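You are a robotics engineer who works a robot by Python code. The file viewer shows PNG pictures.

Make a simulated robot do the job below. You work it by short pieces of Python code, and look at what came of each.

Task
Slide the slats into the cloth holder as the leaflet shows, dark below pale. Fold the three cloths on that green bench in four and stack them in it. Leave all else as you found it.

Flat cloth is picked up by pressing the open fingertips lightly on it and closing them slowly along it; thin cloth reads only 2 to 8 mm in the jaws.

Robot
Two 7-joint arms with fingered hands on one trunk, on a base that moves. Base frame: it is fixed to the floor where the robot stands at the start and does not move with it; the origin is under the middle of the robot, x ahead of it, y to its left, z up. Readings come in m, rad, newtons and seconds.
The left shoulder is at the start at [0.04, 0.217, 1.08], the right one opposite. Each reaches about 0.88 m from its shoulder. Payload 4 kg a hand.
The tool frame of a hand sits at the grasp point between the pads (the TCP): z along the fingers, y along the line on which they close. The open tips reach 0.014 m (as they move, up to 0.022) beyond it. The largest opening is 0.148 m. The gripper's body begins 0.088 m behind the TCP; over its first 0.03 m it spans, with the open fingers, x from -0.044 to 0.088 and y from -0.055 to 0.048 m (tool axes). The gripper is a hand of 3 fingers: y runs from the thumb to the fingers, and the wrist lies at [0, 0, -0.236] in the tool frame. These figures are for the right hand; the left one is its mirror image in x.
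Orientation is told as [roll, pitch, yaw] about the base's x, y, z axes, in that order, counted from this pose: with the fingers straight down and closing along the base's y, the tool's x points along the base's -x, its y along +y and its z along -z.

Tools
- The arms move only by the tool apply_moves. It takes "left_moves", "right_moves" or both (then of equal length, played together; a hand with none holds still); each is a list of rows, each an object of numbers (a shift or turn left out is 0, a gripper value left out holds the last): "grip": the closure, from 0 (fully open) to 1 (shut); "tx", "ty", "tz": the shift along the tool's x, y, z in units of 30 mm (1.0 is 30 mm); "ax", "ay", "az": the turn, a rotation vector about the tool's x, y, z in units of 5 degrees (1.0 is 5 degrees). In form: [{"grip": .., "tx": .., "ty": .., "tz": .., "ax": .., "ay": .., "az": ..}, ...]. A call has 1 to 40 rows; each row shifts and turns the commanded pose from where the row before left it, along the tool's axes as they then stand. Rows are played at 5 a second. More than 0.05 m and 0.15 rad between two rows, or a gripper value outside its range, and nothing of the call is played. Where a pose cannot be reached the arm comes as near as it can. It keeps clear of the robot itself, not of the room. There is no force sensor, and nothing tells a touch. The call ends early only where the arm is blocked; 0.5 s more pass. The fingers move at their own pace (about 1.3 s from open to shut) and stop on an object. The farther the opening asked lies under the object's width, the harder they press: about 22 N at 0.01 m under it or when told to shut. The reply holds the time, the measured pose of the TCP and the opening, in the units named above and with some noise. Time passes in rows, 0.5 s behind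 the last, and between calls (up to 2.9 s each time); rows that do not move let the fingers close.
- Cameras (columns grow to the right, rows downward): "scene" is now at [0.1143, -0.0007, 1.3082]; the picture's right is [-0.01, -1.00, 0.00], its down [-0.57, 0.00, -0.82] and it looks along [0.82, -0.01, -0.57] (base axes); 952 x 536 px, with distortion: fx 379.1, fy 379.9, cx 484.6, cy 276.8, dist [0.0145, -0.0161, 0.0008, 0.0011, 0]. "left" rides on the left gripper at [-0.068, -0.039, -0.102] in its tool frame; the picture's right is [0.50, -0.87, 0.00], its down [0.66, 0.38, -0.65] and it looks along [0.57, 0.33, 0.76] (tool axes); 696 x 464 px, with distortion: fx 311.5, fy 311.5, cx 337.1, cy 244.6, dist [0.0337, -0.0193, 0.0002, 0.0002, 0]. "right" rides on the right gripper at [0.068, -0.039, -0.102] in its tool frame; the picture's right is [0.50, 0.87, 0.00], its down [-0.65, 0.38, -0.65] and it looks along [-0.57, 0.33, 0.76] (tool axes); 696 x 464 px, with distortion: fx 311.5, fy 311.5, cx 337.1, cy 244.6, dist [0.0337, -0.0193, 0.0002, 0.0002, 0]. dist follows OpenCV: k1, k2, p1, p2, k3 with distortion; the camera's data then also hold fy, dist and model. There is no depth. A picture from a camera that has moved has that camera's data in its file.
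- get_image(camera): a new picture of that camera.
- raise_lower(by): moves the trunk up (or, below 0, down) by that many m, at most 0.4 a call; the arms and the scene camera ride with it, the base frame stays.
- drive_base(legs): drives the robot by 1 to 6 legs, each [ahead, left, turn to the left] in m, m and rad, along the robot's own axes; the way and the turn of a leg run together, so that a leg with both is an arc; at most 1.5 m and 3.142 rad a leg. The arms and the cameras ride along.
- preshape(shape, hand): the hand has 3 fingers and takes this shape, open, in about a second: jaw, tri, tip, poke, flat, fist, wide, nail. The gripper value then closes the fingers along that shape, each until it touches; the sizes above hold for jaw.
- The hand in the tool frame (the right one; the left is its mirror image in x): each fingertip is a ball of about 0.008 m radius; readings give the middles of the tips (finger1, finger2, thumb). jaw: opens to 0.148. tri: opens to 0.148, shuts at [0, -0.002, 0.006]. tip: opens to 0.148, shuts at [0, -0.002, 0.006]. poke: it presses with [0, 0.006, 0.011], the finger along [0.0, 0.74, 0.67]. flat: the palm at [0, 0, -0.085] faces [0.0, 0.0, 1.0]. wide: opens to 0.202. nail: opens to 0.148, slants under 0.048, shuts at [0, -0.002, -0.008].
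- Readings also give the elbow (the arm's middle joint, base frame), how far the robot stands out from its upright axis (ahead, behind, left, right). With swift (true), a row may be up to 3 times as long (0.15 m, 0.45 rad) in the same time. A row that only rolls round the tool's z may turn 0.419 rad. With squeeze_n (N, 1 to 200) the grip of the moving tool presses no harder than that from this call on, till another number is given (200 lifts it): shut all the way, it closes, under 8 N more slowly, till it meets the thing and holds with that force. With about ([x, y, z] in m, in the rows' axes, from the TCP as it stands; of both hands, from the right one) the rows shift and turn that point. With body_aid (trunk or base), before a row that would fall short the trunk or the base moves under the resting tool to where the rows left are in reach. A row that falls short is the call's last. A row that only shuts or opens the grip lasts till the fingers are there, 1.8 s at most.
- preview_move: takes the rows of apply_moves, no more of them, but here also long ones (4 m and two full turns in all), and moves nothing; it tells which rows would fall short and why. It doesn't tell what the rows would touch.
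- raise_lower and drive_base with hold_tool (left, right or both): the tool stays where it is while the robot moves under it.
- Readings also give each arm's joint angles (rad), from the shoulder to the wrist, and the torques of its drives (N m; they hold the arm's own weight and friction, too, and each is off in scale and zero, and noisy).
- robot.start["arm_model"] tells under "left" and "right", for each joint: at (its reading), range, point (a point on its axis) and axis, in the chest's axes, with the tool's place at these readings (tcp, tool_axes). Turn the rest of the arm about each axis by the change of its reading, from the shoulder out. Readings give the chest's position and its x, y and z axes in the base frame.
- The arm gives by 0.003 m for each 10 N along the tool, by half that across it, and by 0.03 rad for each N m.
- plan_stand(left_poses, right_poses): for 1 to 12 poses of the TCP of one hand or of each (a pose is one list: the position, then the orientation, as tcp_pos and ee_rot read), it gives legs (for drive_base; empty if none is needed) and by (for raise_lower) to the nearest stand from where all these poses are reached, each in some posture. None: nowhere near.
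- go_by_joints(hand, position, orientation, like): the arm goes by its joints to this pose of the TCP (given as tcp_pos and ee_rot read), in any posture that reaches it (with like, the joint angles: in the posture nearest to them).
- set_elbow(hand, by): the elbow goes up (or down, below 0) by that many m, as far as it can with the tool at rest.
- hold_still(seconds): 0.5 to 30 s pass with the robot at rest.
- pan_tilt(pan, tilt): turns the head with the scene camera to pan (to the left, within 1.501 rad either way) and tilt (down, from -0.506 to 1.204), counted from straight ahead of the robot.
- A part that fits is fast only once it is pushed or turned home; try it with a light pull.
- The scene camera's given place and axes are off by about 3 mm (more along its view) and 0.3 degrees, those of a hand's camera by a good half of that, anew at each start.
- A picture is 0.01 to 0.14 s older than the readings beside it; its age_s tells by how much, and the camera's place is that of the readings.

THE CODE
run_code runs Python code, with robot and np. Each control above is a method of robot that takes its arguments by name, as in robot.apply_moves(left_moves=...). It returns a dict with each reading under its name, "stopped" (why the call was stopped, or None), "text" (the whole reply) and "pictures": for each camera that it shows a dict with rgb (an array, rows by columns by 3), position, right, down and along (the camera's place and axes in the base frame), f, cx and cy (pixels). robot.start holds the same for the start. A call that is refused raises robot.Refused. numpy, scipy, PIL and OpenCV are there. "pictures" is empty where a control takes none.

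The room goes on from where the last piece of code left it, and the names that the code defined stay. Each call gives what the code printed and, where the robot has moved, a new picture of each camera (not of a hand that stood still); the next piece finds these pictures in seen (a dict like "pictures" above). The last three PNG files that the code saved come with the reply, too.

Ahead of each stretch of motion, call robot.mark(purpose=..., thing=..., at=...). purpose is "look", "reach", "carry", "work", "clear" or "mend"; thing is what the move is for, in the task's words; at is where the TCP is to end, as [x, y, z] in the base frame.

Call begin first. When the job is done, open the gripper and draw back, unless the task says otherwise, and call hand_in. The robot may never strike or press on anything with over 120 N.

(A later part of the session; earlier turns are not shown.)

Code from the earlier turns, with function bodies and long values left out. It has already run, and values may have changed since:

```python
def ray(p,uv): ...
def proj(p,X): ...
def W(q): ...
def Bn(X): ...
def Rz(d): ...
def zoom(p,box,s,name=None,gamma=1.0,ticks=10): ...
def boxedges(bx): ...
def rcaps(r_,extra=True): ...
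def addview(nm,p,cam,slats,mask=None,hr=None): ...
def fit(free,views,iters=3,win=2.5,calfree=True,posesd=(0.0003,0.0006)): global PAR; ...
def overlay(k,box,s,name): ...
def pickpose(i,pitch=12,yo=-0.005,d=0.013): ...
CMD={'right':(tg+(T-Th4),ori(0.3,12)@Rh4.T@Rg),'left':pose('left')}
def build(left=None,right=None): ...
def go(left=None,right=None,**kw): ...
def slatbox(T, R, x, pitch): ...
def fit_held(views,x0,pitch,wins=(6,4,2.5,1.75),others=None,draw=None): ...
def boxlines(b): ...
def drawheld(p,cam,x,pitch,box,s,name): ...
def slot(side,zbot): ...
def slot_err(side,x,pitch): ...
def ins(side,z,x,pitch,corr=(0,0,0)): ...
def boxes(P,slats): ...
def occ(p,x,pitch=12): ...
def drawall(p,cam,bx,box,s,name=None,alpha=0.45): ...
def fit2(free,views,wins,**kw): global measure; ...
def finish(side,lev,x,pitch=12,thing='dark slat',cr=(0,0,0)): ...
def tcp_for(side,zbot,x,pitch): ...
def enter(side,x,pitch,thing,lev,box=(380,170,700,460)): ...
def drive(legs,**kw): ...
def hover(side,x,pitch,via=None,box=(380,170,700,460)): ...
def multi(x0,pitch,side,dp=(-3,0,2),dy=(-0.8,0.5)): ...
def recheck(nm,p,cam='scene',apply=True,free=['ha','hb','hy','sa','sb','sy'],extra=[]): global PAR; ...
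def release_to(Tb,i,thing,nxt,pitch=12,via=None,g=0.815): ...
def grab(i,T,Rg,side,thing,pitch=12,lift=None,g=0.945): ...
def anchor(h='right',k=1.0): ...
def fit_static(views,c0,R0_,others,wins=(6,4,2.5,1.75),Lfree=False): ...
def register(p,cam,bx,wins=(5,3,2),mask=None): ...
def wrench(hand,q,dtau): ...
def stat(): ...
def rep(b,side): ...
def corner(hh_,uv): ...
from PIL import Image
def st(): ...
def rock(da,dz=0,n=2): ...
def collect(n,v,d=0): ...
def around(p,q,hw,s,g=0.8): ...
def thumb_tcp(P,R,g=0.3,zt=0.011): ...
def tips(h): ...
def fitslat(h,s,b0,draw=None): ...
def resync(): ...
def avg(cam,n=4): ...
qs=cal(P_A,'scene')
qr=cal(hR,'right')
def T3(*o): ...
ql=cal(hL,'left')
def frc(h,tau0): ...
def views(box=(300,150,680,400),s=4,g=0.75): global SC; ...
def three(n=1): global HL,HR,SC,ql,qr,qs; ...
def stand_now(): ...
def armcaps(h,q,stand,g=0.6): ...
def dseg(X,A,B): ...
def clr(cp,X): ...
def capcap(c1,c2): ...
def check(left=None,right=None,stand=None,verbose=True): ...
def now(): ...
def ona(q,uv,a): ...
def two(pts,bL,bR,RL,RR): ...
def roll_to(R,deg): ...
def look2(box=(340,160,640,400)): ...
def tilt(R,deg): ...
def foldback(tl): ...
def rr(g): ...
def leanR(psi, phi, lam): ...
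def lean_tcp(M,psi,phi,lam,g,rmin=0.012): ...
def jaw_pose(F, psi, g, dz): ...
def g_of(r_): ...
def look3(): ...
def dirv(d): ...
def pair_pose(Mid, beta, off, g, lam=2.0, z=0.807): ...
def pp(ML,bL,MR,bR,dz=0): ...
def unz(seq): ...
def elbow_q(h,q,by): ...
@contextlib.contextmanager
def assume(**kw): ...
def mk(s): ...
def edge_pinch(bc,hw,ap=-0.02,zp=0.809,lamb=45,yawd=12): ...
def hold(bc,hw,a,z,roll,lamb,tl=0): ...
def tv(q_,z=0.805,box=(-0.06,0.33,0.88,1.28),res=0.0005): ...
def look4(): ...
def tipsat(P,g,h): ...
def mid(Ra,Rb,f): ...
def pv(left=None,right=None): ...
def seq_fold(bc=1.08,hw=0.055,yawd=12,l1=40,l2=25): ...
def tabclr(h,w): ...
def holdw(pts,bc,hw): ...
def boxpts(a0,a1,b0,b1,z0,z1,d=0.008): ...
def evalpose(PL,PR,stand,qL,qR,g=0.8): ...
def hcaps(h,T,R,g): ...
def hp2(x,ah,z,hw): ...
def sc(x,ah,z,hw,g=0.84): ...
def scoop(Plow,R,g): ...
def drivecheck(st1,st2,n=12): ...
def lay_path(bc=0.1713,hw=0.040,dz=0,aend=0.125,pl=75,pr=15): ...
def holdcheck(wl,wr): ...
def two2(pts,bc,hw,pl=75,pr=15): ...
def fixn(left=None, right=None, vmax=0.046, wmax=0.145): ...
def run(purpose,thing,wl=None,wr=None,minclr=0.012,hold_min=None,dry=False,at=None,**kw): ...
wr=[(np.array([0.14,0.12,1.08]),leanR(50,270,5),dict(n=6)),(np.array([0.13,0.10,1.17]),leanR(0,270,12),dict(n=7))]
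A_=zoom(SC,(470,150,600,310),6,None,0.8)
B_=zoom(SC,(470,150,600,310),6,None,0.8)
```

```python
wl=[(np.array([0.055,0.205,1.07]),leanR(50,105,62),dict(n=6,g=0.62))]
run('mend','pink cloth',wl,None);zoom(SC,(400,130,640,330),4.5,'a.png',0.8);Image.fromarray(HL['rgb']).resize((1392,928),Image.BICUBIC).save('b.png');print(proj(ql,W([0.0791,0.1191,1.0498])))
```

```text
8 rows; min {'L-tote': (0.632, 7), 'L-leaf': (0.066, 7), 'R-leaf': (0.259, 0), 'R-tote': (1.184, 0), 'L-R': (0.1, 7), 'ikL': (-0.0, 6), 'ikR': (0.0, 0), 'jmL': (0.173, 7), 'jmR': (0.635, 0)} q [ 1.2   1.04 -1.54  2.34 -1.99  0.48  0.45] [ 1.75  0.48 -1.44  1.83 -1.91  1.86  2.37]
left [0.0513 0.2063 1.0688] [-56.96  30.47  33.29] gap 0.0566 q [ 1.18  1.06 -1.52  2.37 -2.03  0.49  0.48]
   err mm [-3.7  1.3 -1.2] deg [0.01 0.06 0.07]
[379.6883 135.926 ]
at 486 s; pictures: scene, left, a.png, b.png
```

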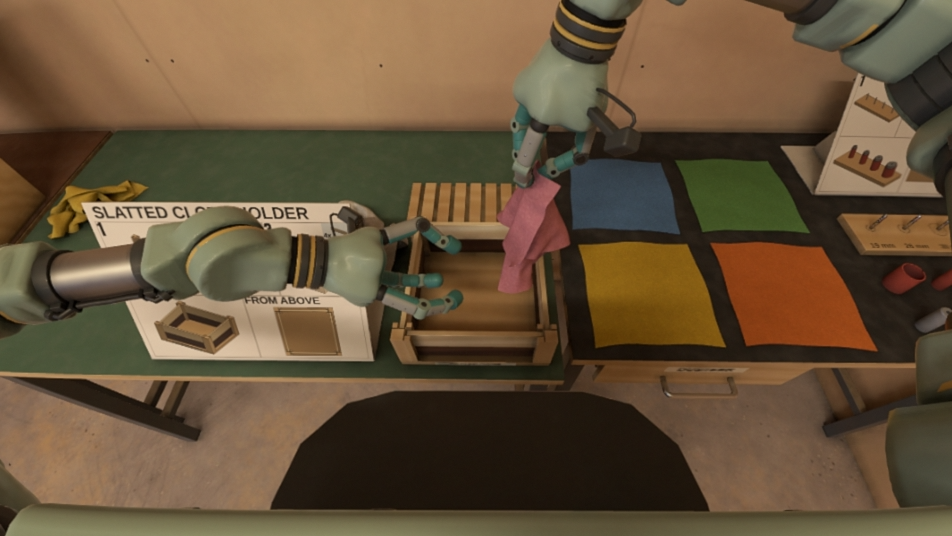

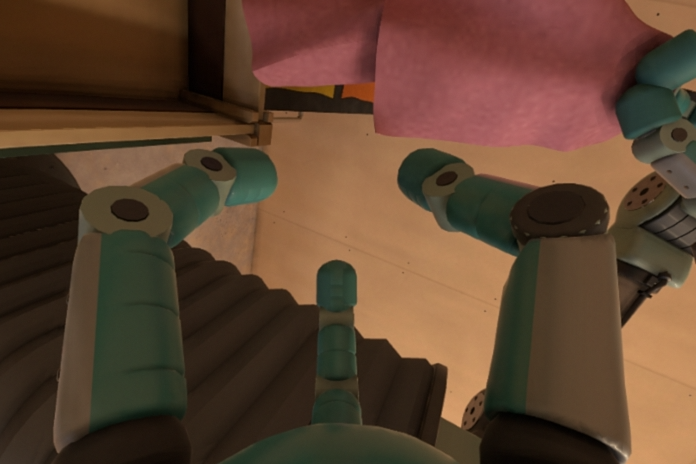

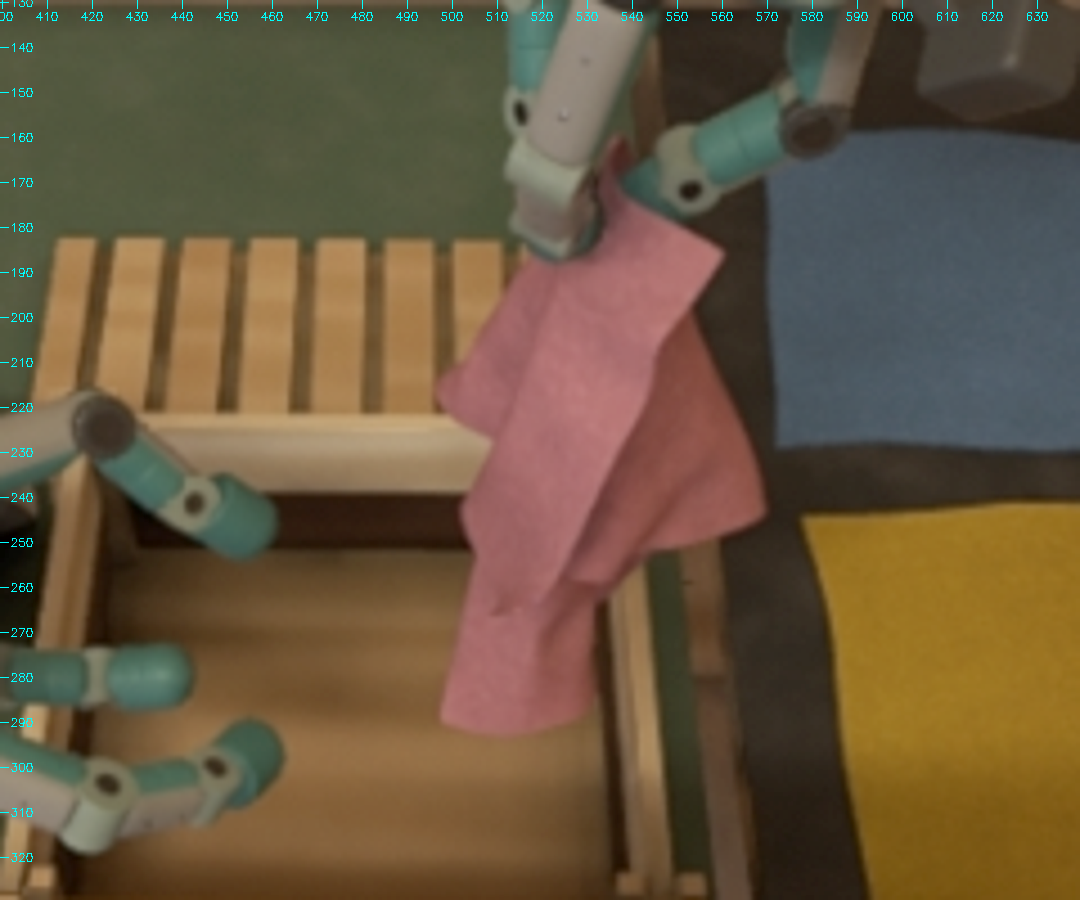

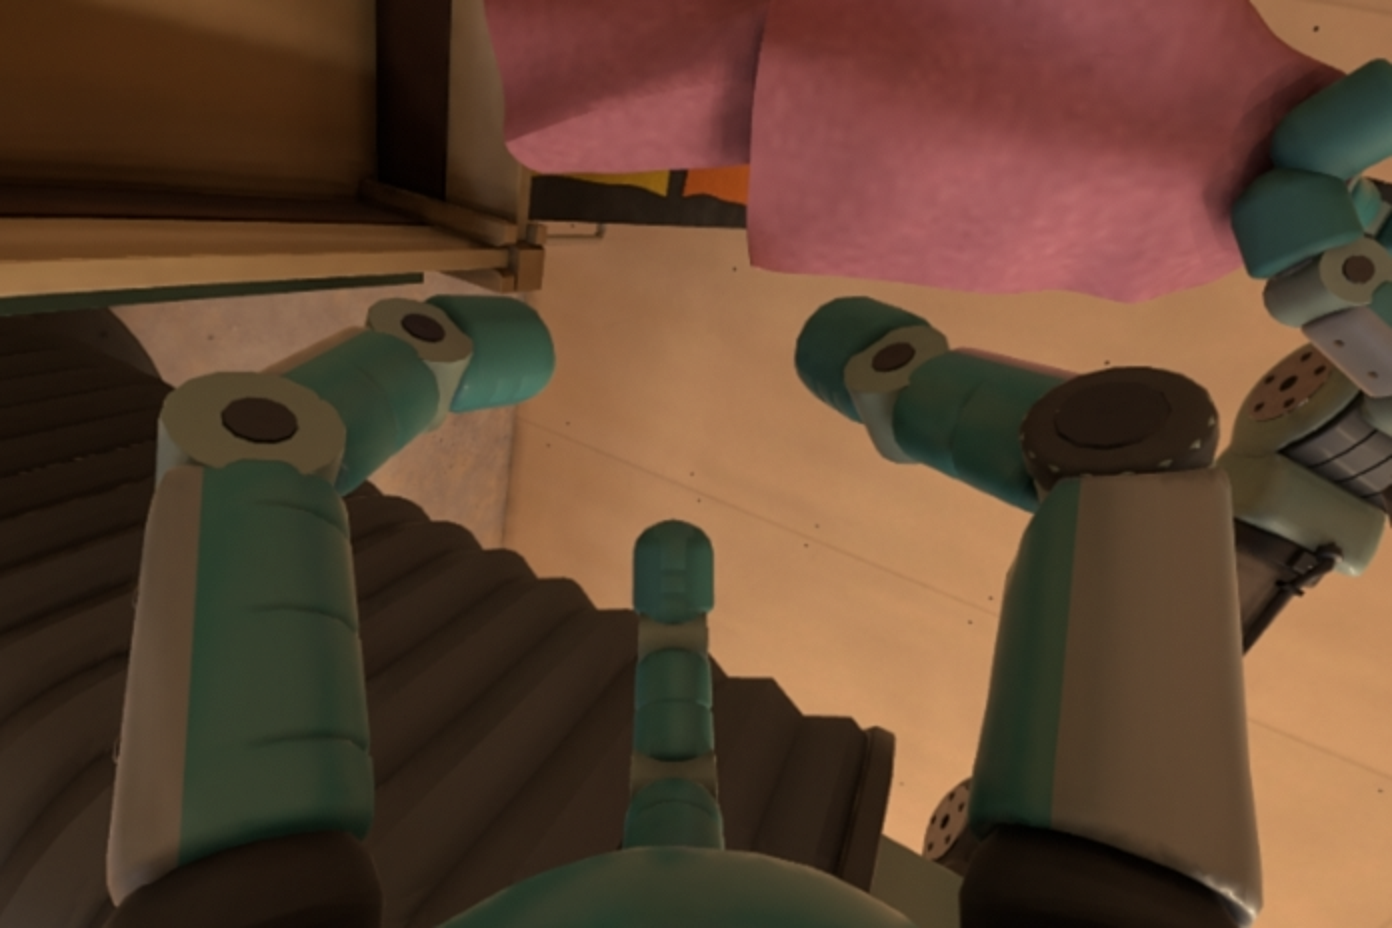

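```python
print(T3((qs,(509,266.5)),(ql,(375.5,133)),(qr,(370,42))))
for v in(60,30,10): print(T3((qs,(502,244)),(ql,(378+ (60-v)*0.1,v))))
wr=[(np.array([0.235,0.10,1.20]),leanR(-42,270,8),dict(n=7))]
off=Rz(-42)@np.array([-0.051,0.022,-0.118]);cA=wr[0][0]+off;print(cA)
for phi,lam,psi in((140,70,50),(140,70,110),(150,70,60),(150,70,120),(135,80,45)):
    R_=leanR(psi,phi,lam);wl=[(cA+[0,0,0.015]-R_[:,2]*0.055,R_,dict(n=7))]
    w2=wl+[(cA+[0,0,0.015]+R_[:,2]*0.012,R_,dict(n=3))];print(phi,lam,psi);run('mend','pink cloth',w2,[tuple(x) for x in wr],dry=True)
```

```text
(array([0.0799, 0.1193, 1.0471]), [array([-0.6,  0. ]), array([0.4, 0.6]), array([-1.4, -0.4])])
(array([0.1198, 0.1284, 1.0428]), [array([-0.4,  2.1]), array([ 4.7, -4.2])])
(array([0.1301, 0.1273, 1.0371]), [array([ 0.1, -0.9]), array([-2.2,  2.1])])
(array([0.1366, 0.1269, 1.0336]), [array([ 0.3, -2.8]), array([-6.7,  6.8])])
[0.2118 0.1505 1.082 ]
140 70 50
10 rows; min {'L-tote': (0.632, 0), 'L-leaf': (0.061, 6), 'R-leaf': (0.256, 1), 'R-tote': (1.161, 6), 'L-R': (0.073, 9), 'ikL': (-0.04, 9), 'ikR': (-0.0, 6), 'jmL': (0.04, 4), 'jmR': (0.364, 6)} q [ 0.59  0.47 -0.65  2.1  -2.82  1.17 -0.04] [ 1.82  0.29 -1.53  1.24 -1.97  2.01  2.64]
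left hand would fall short: row 6, 7, 8, 9, 10 (row 6: joint 5 at its end (1 is at the shoulder); short by 0.007 m and 0.035 rad; another posture of the arm reaches the last pose; with body_aid the robot looks for a place from whi
NOT RUN
140 70 110
10 rows; min {'L-tote': (0.629, 1), 'L-leaf': (0.002, 8), 'R-leaf': (0.256, 1), 'R-tote': (1.161, 6), 'L-R': (0.092, 4), 'ikL': (-0.06, 9), 'ikR': (-0.0, 6), 'jmL': (0.097, 4), 'jmR': (0.364, 6)} q [ 0.69  0.62 -0.85  2.1  -2.77  0.97  1.25] [ 1.82  0.29 -1.53  1.24 -1.97  2.01  2.64]
left hand would fall short: row 6, 7, 8, 9, 10 (row 6: joint 5 at its end (1 is at the shoulder); short by 0.003 m and 0.017 rad; another posture of the arm reaches the last pose; with body_aid the robot looks for a place from whi
NOT RUN
150 70 60
10 rows; min {'L-tote': (0.632, 0), 'L-leaf': (0.03, 9), 'R-leaf': (0.256, 1), 'R-tote': (1.161, 6), 'L-R': (0.083, 2), 'ikL': (-0.115, 6), 'ikR': (-0.0, 6), 'jmL': (0.074, 2), 'jmR': (0.364, 6)} q [ 0.73  0.7  -0.9   2.09 -2.79  0.93  0.37] [ 1.82  0.29 -1.53  1.24 -1.97  2.01  2.64]
left hand would fall short: row 5, 6, 7, 8, 9, 10 (row 5: joint 5 at its end (1 is at the shoulder); short by 0.018 m and 0.105 rad; another posture of the arm reaches the last pose; with body_aid the robot looks for a place from 
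NOT RUN
150 70 120
11 rows; min {'L-tote': (0.629, 1), 'L-leaf': (-0.0, 10), 'R-leaf': (0.256, 2), 'R-tote': (1.161, 7), 'L-R': (0.092, 3), 'ikL': (-0.109, 10), 'ikR': (-0.0, 7), 'jmL': (0.082, 3), 'jmR': (0.364, 7)} q [ 0.32  0.31 -0.34  2.12 -2.77  1.27  0.72] [ 1.82  0.29 -1.53  1.24 -1.97  2.01  2.64]
left hand would fall short: row 6, 7, 8, 9, 10, 11 (row 6: joint 5 at its end (1 is at the shoulder); short by 0.017 m and 0.14 rad; another posture of the arm reaches the last pose; with body_aid the robot looks for a place from 
NOT RUN
135 80 45
11 rows; min {'L-tote': (0.63, 1), 'L-leaf': (0.067, 0), 'R-leaf': (0.256, 2), 'R-tote': (1.161, 7), 'L-R': (0.045, 10), 'ikL': (-0.0, 6), 'ikR': (-0.0, 7), 'jmL': (0.037, 10), 'jmR': (0.364, 7)} q [ 0.5   0.38 -0.62  2.08 -2.83  0.92 -0.11] [ 1.82  0.29 -1.53  1.24 -1.97  2.01  2.64]
dry ok
at 486 s; pictures: scene
```

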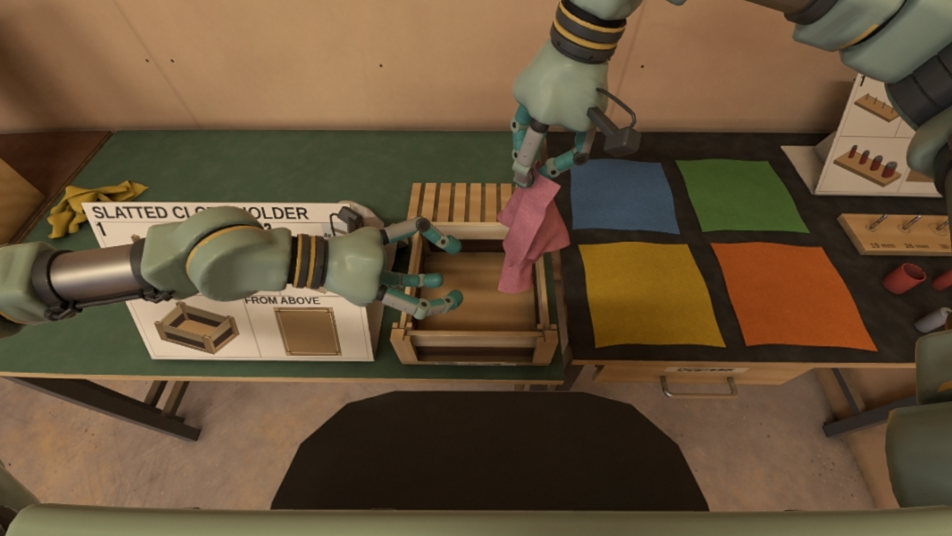

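```python
wr=[(np.array([0.225,0.095,1.20]),leanR(-55,270,8),dict(n=8))]
off=Rz(-55)@np.array([-0.050,0.022,-0.121]);cA=wr[0][0]+off;print(cA)
R_=leanR(60,118,68);wl=[(cA+[0,0,0.02]-R_[:,2]*0.055,R_,dict(n=8,g=0.66))]
w2=wl+[(cA+[0,0,0.015]+R_[:,2]*0.015,R_,dict(n=3))]
run('mend','pink cloth',w2,[tuple(x) for x in wr],dry=True)
run('mend','pink cloth',wl,wr,at=wl[0][0])
```

```text
[0.2143 0.1486 1.079 ]
11 rows; min {'L-tote': (0.633, 0), 'L-leaf': (0.054, 2), 'R-leaf': (0.257, 0), 'R-tote': (1.164, 7), 'L-R': (0.055, 10), 'ikL': (-0.0, 9), 'ikR': (-0.0, 7), 'jmL': (0.204, 0), 'jmR': (0.109, 7)} q [ 1.18  0.69 -1.4   1.91 -2.2   0.48  0.66] [ 1.8   0.32 -1.5   1.31 -1.99  2.03  2.89]
dry ok
8 rows; min {'L-tote': (0.633, 0), 'L-leaf': (0.054, 2), 'R-leaf': (0.257, 0), 'R-tote': (1.164, 7), 'L-R': (0.075, 7), 'ikL': (-0.0, 0), 'ikR': (-0.0, 7), 'jmL': (0.204, 0), 'jmR': (0.109, 7)} q [ 1.24  0.88 -1.4   2.06 -2.05  0.47  0.59] [ 1.8   0.32 -1.5   1.31 -1.99  2.03  2.89]
left [0.1872 0.1939 1.1206] [-64.57  29.14  41.05] gap 0.0504 q [ 1.23  0.89 -1.37  2.09 -2.09  0.5   0.6 ]
   err mm [-3.2  0.3  1. ] deg [ 0.16 -0.24 -0.1 ]
right [0.2236 0.0936 1.202 ] [  4.74   6.42 -54.33] gap 0.0158 q [ 1.82  0.34 -1.49  1.34 -1.99  2.03  2.91]
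   err mm [-1.4 -1.4  2. ] deg [-0.02 -0.18  0.39]
at 490 s; pictures: scene, right, left
```

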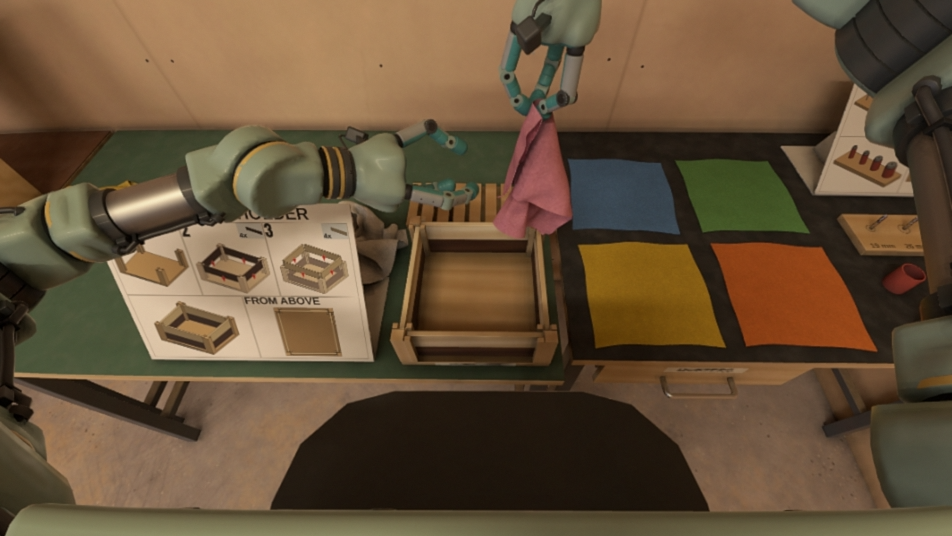

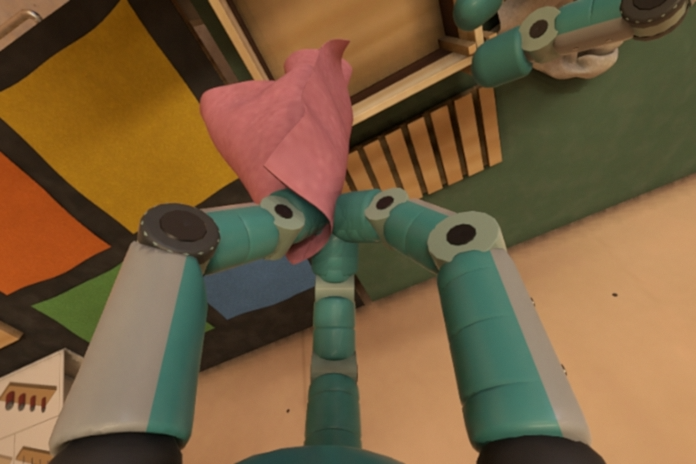

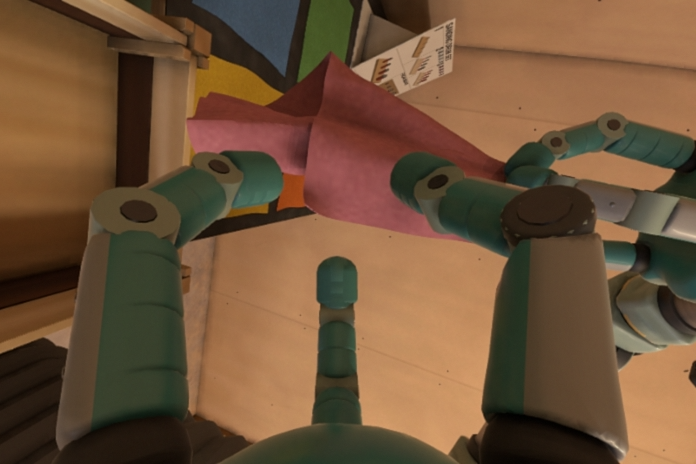

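```python
three(1);zoom(SC,(420,100,600,280),6,'a.png',0.8);zoom(HL,(200,0,560,260),3.5,'b.png',0.8);zoom(HR,(150,0,450,240),3,'c.png',0.8);print([proj(q_,W(cA)).round(1) for q_ in(qs,ql,qr)])
```

```text
[array([488.9, 183.2]), array([303.8, 151.3]), array([380.5,  81.2])]
at 490 s; pictures: a.png, b.png, c.png
```

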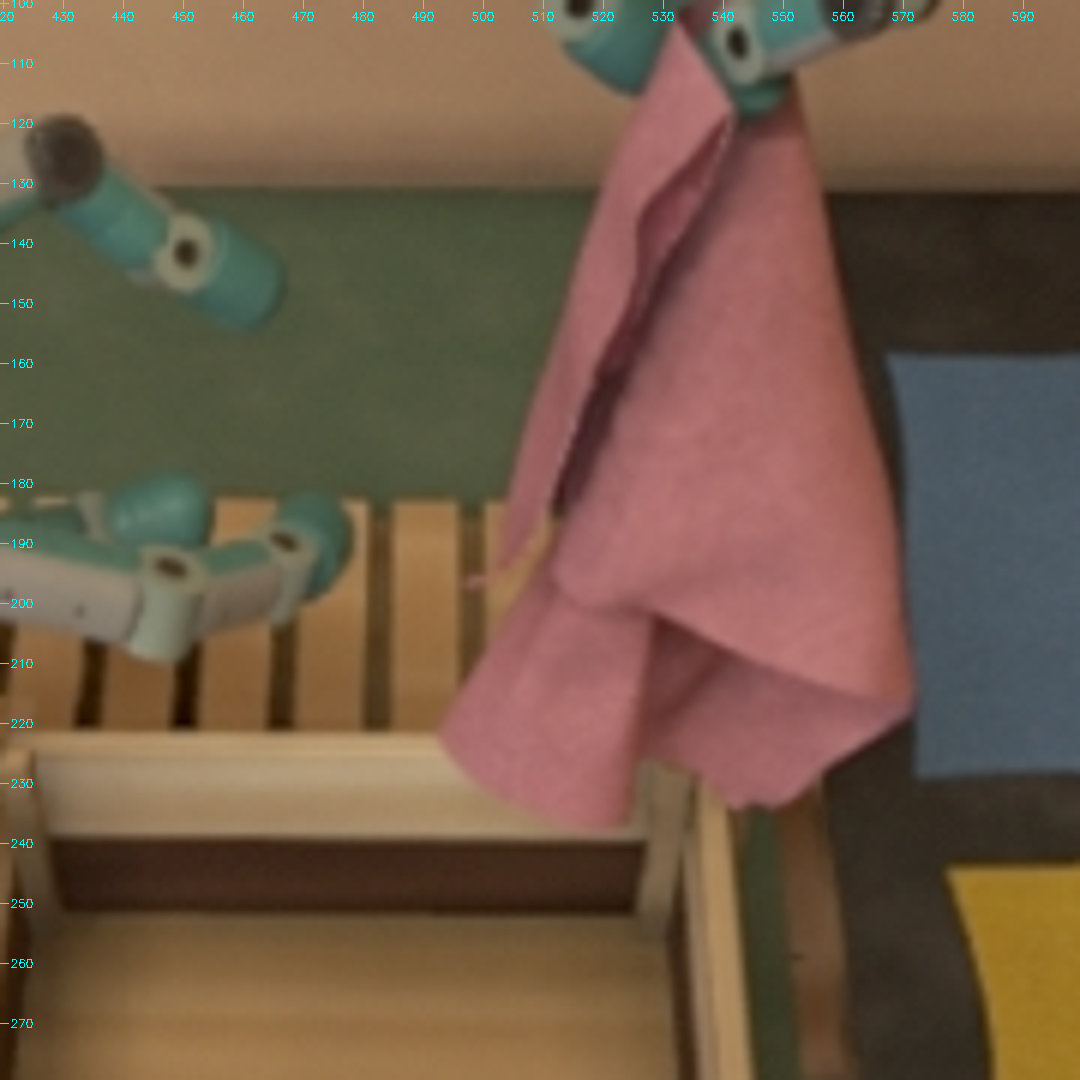

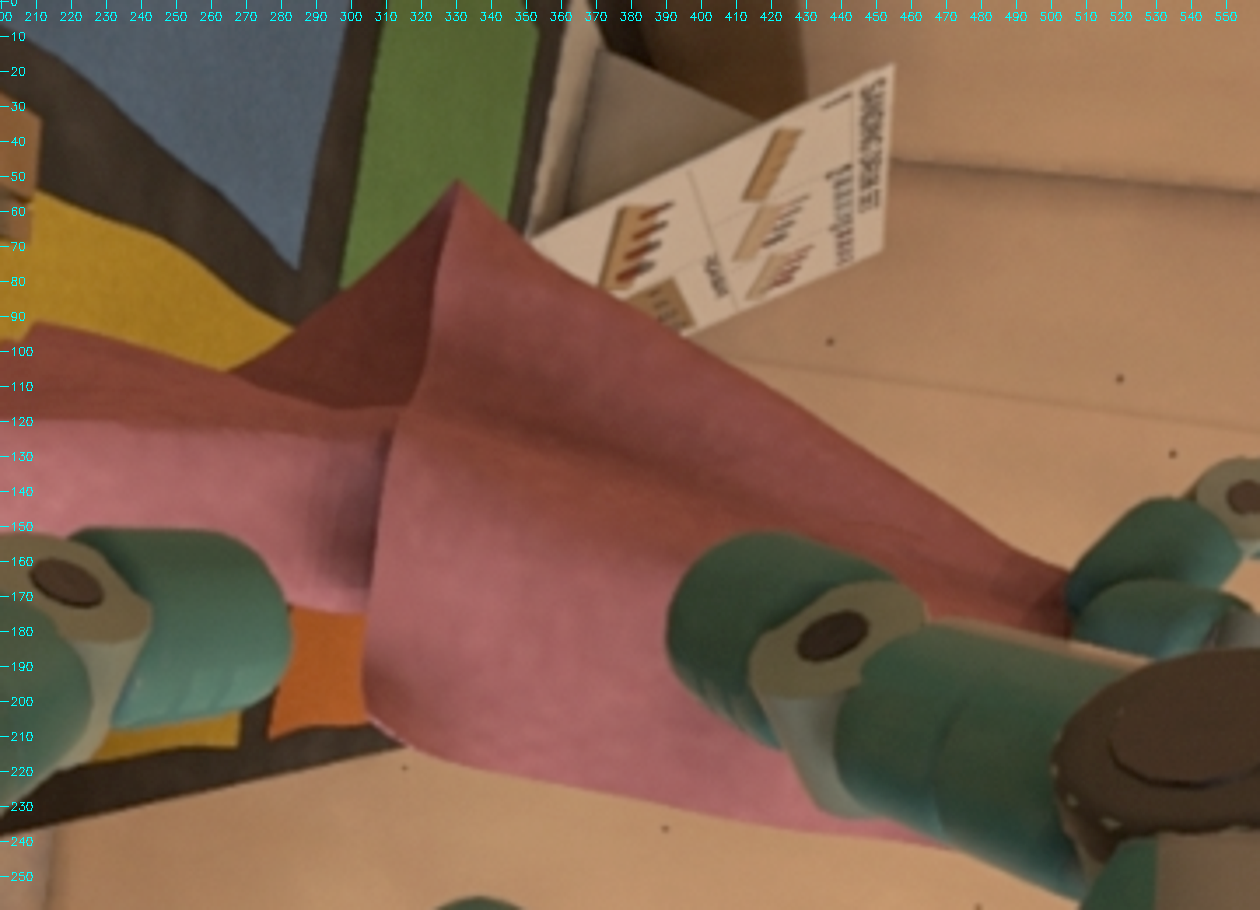

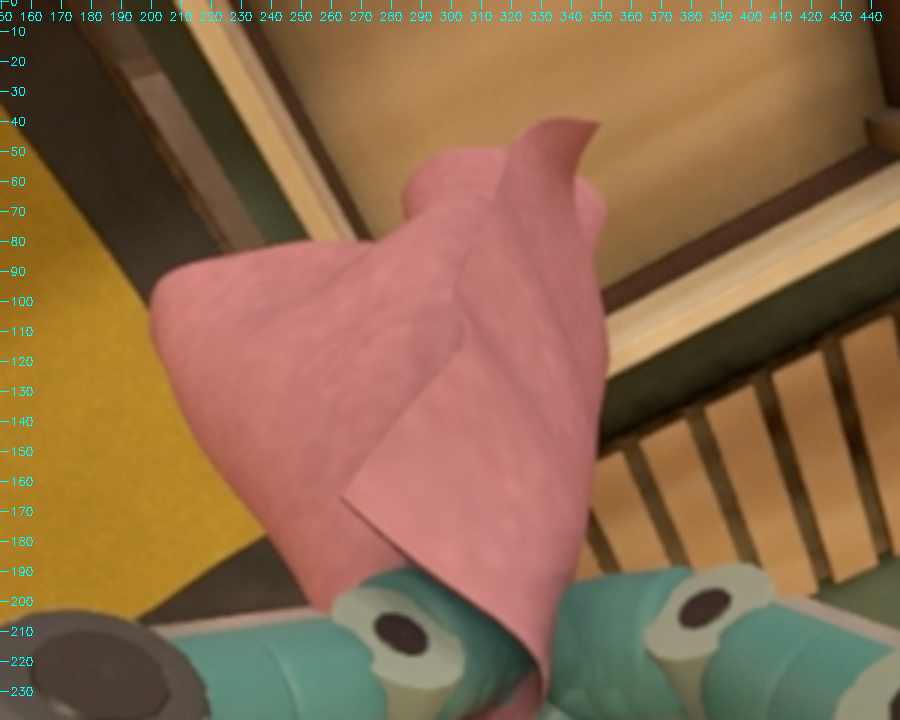

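```python
cA,e=T3((qs,(497.5,196.5)),(ql,(308,207)),(qr,(349,41)));print(cA,e)
def epi(q1,u1,q2,poly):
    # point on the ray of q1 that falls on the polyline in q2
    o=np.array(q1['position']);d=ray(q1,np.array(u1,float));ts=np.linspace(0.05,1.2,2300);X=o+ts[:,None]*d/np.linalg.norm(d);uv=proj(q2,X)
    P=np.array(poly,float);S=np.vstack([np.linspace(a,b,40) for a,b in zip(P,P[1:])]);D=np.linalg.norm(uv[:,None]-S[None],axis=2).min(1);i=D.argmin();return Bn(X[i]).round(4),round(D[i],1)
upper=[(497.5,196.5),(505,194),(510,184),(515,170),(520,158),(525,148),(527,137),(535,127),(541,118)]
for u in[(330,218),(370,227),(420,237)]: print('upper edge',epi(ql,u,qs,upper))
low=[(497.5,196.5),(503,191),(505,180),(510,167),(515,149)]
for u in[(303.5,190),(306,165),(310,135)]: print('bottom edge',epi(ql,u,qs,low),epi(ql,u,qr,[(349,41),(336,39),(323,47),(317,60)]))
print(tips('left').round(3))
```

```text
[0.1832 0.1366 1.0825] [array([-0.8, -0.4]), array([ 0.1, -1. ]), array([-2.4, -1. ])]
upper edge (array([0.1772, 0.1242, 1.0939]), np.float64(0.2))
upper edge (array([0.177 , 0.1171, 1.1196]), np.float64(0.2))
upper edge (array([0.1776, 0.1095, 1.1514]), np.float64(0.2))
bottom edge (array([0.1917, 0.1333, 1.0761]), np.float64(0.1)) (array([0.1898, 0.1155, 1.0682]), np.float64(5.3))
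bottom edge (array([0.2068, 0.1265, 1.0718]), np.float64(0.1)) (array([0.2065, 0.1151, 1.0667]), np.float64(31.9))
bottom edge (array([0.2252, 0.124 , 1.0699]), np.float64(0.1)) (array([0.2258, 0.1163, 1.0664]), np.float64(59.9))
[[0.198 0.206 1.09 ]
 [0.16  0.173 1.119]
 [0.21  0.187 1.145]]
at 490 s; pictures: none, as the robot has not moved
```

```python
R_=leanR(68,128,74);C_=np.array([0.1865,0.1265,1.090]);T_=C_-0.006*R_[:,2]+[0.002,0,-0.001]
print(tipsat((T_,R_),0.7,'left').round(3))
wl=[(T_-0.03*R_[:,2]+[-0.004,0,0],R_,dict(n=3,g=0.68)),(T_,R_,dict(n=2,g=0.7)),(None,None,dict(n=5,g=1)),(None,None,dict(n=2))]
run('mend','pink cloth',wl,None);zoom(SC,(420,100,600,280),6,'a.png',0.8);
```

```text
[[0.165 0.108 1.089]
 [0.196 0.141 1.064]
 [0.205 0.13  1.114]]
12 rows; min {'L-tote': (0.649, 0), 'L-leaf': (0.066, 1), 'R-leaf': (0.272, 0), 'R-tote': (1.166, 0), 'L-R': (0.065, 4), 'ikL': (-0.0, 1), 'ikR': (0.0, 0), 'jmL': (0.071, 4), 'jmR': (0.096, 0)} q [ 0.72  0.58 -0.94  2.15 -2.79  0.87  0.71] [ 1.82  0.34 -1.49  1.34 -1.99  2.03  2.91]
left [0.1832 0.1307 1.0906] [-71.81  28.96  46.91] gap 0.0 q [ 0.78  0.62 -1.01  2.18 -2.84  0.84  0.83]
   err mm [-1.8 -0.3 -0.1] deg [-0.25  0.08 -0.07]
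at 499 s; pictures: scene, left, a.png
```

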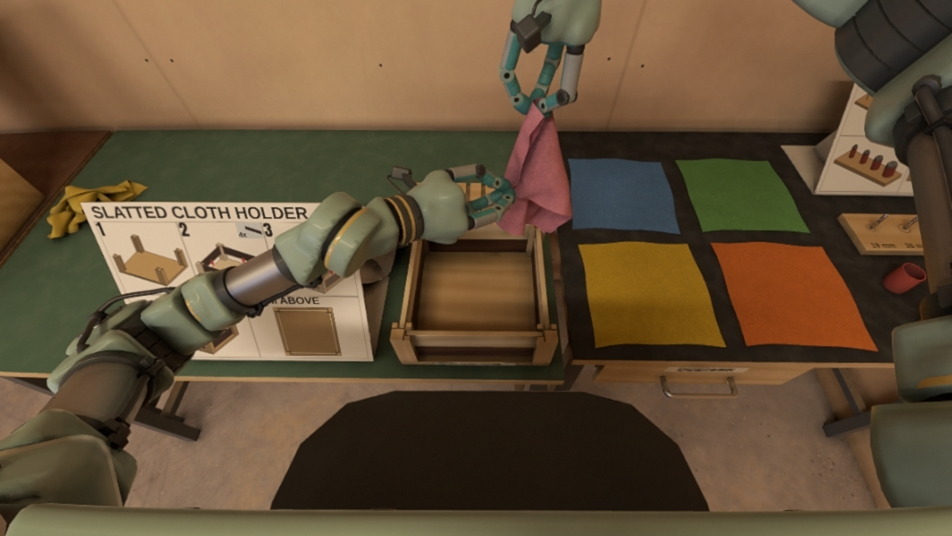

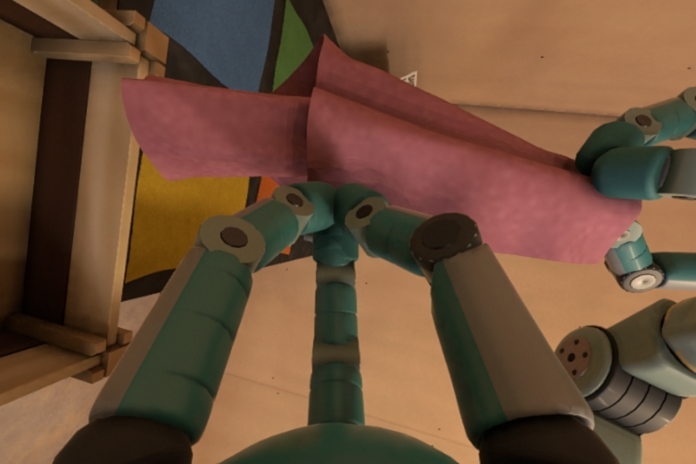

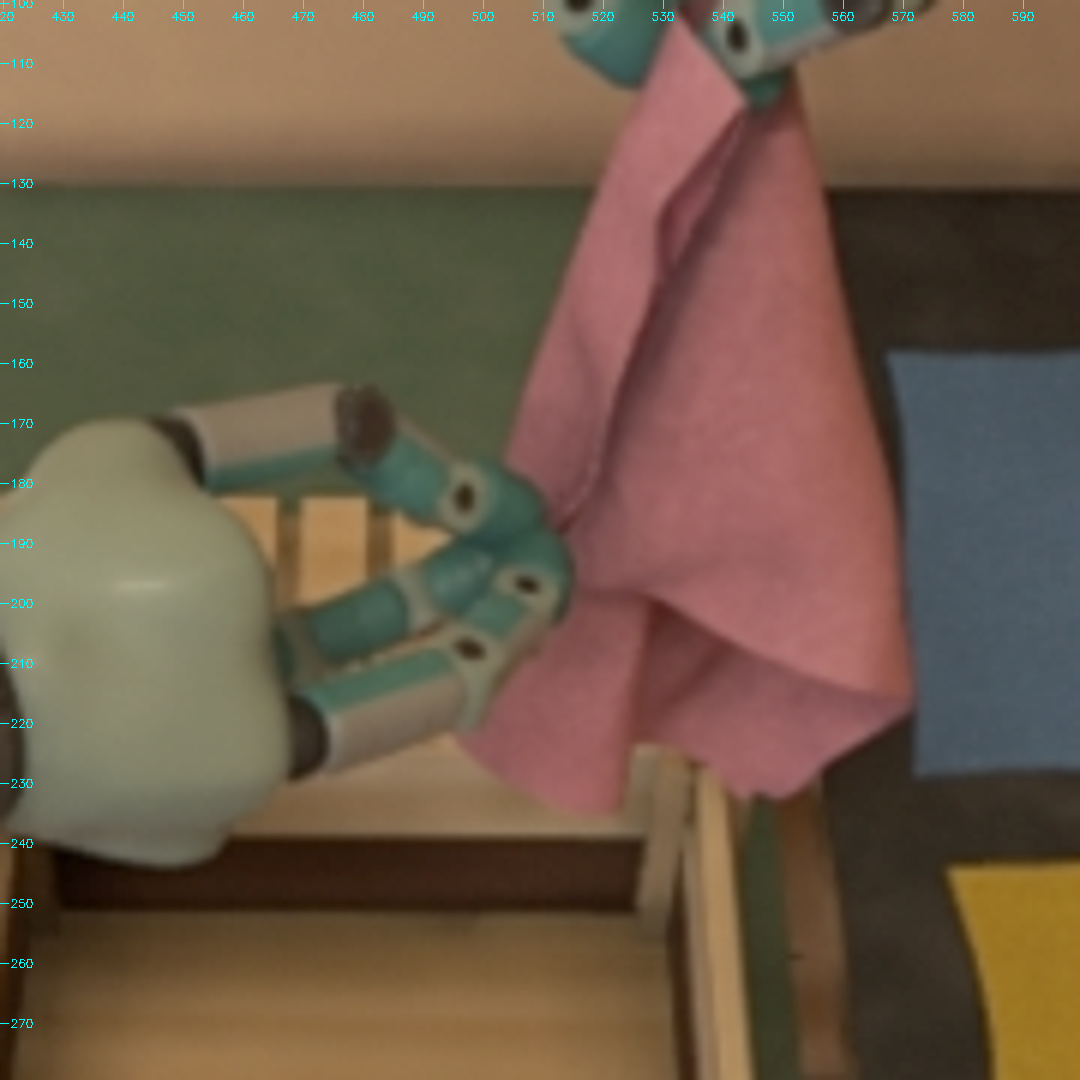

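```python
zoom(HL,(270,140,410,290),6,'c.png',0.7)
T0_,R0_=CMD['left'];R_=leanR(62,120,70)
wl=[(T0_+np.array([-0.012,0.035,0.018]),R_,dict(n=3))]
run('mend','pink cloth',wl,None);zoom(SC,(420,100,600,280),6,'a.png',0.8);
```

```text
3 rows; min {'L-tote': (0.654, 2), 'L-leaf': (0.072, 1), 'R-leaf': (0.272, 0), 'R-tote': (1.166, 0), 'L-R': (0.071, 0), 'ikL': (-0.0, 2), 'ikR': (0.0, 0), 'jmL': (0.174, 0), 'jmR': (0.1, 0)} q [ 0.96  0.79 -1.11  2.15 -2.37  0.69  0.67] [ 1.82  0.33 -1.49  1.34 -1.99  2.04  2.9 ]
left [0.1705 0.1675 1.1092] [-66.99  29.59  42.03] gap 0.0 q [ 0.94  0.79 -1.08  2.18 -2.4   0.71  0.67]
   err mm [-2.5  1.5  0.5] deg [ 0.05 -0.33  0.08]
at 506 s; pictures: scene, left, c.png, a.png
```

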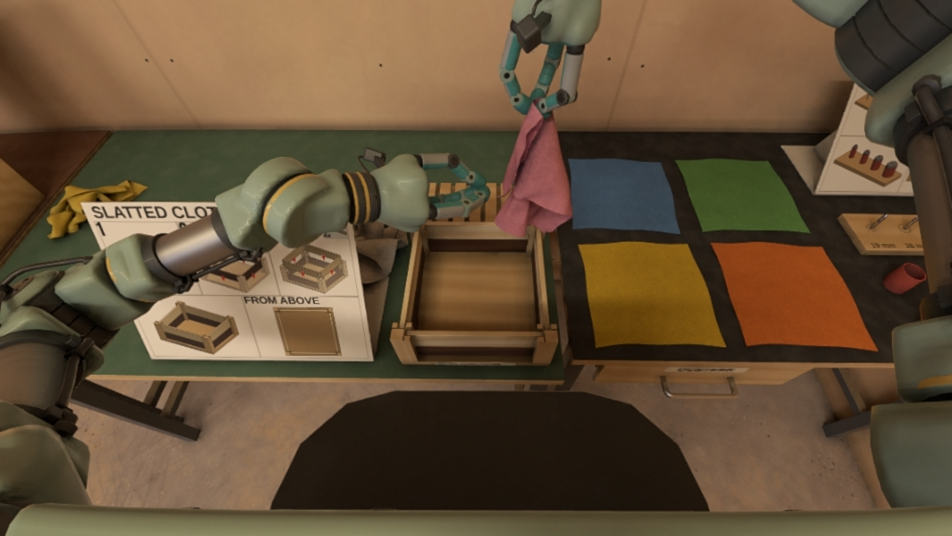

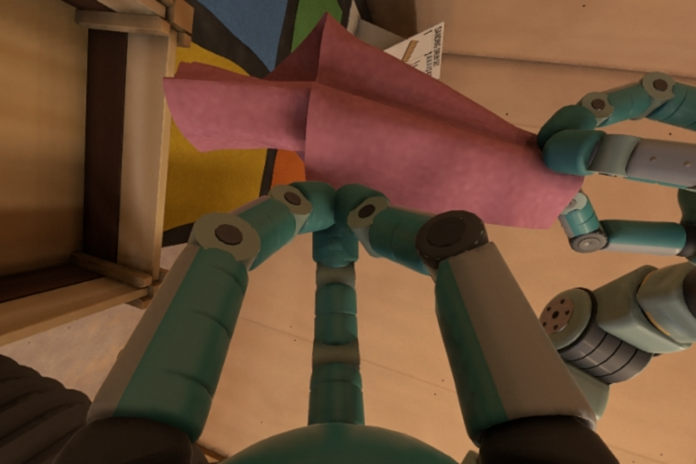

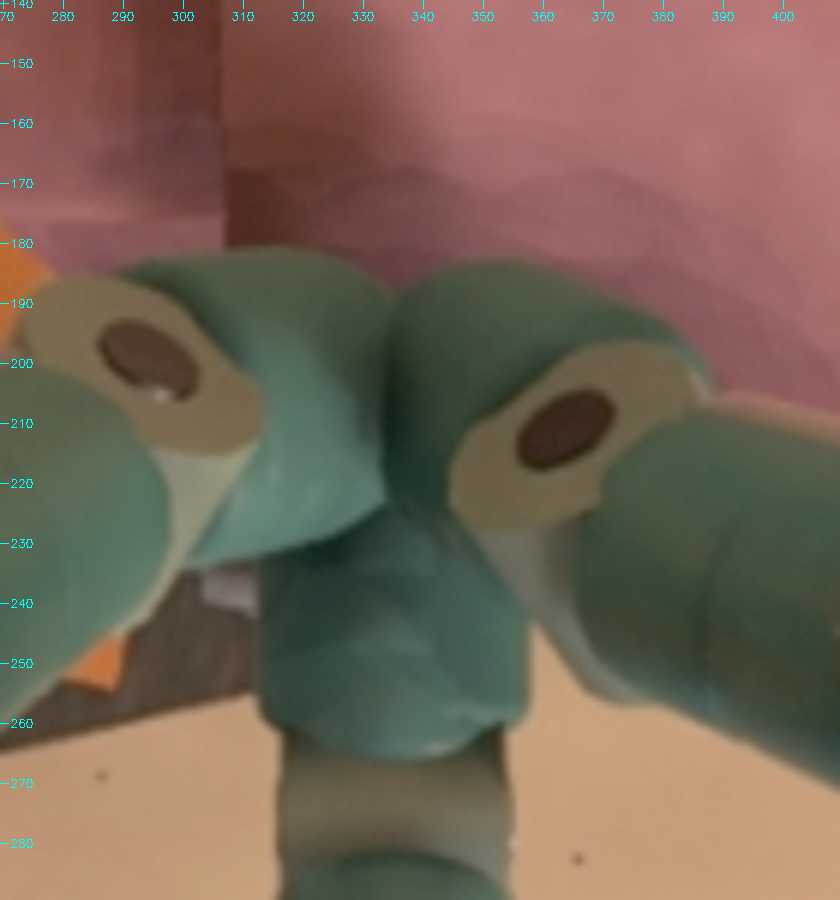

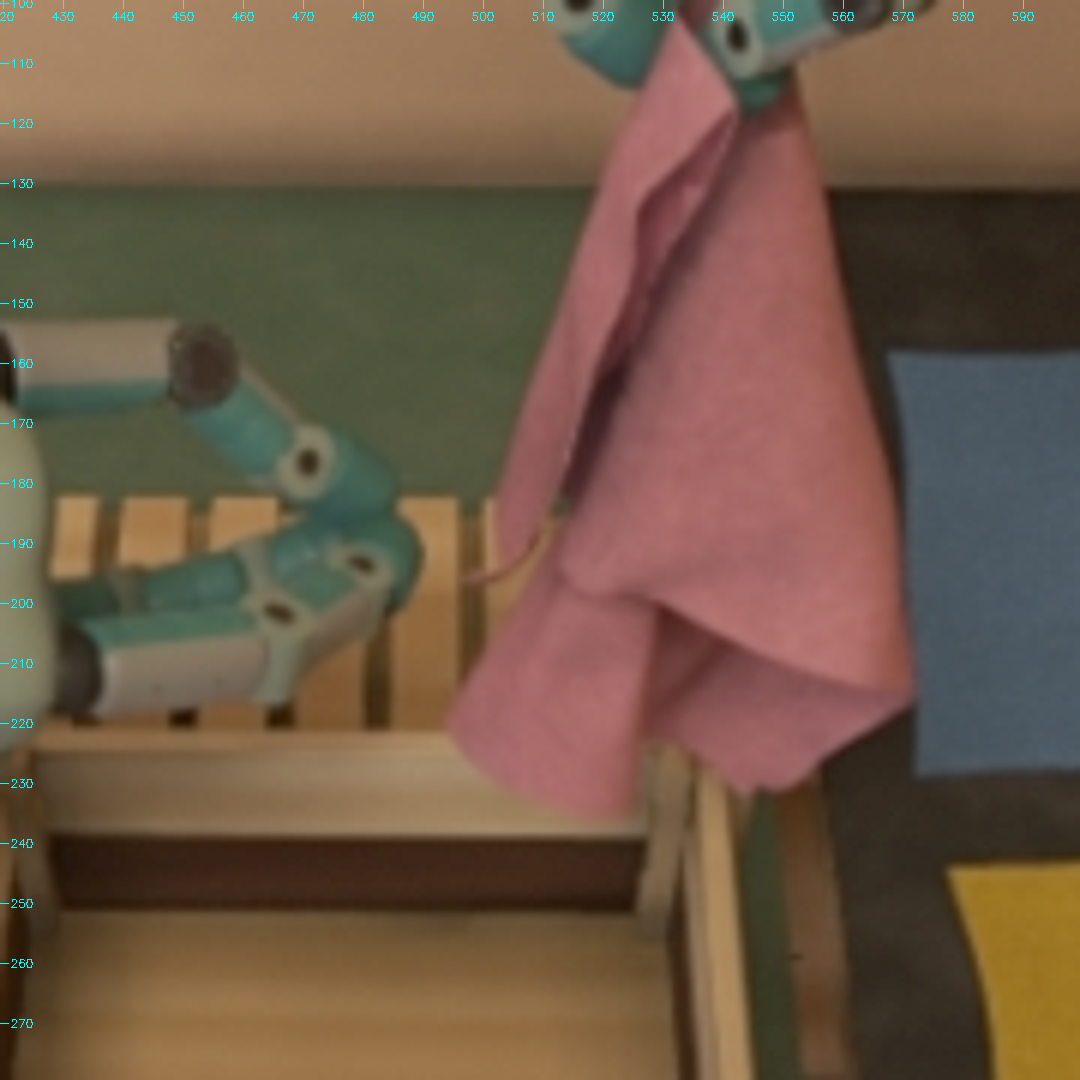

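```python
three(1)
zoom(HL,(140,20,350,200),5.5,'b.png',0.7);zoom(SC,(475,180,585,250),10,'a.png',0.7);zoom(HR,(260,20,380,130),8,'c.png',0.7)
print(T3((qs,(493.5,221)),(ql,(164,77))),T3((qs,(523,236)),(ql,(200,150))))
```

```text
(array([0.2226, 0.1386, 0.986 ]), [array([ 0.6, -1.1]), array([-3.5,  1.8])]) (array([0.1908, 0.0899, 0.978 ]), [array([-0.7,  1.2]), array([ 3.1, -1.6])])
at 509 s; pictures: b.png, a.png, c.png
```

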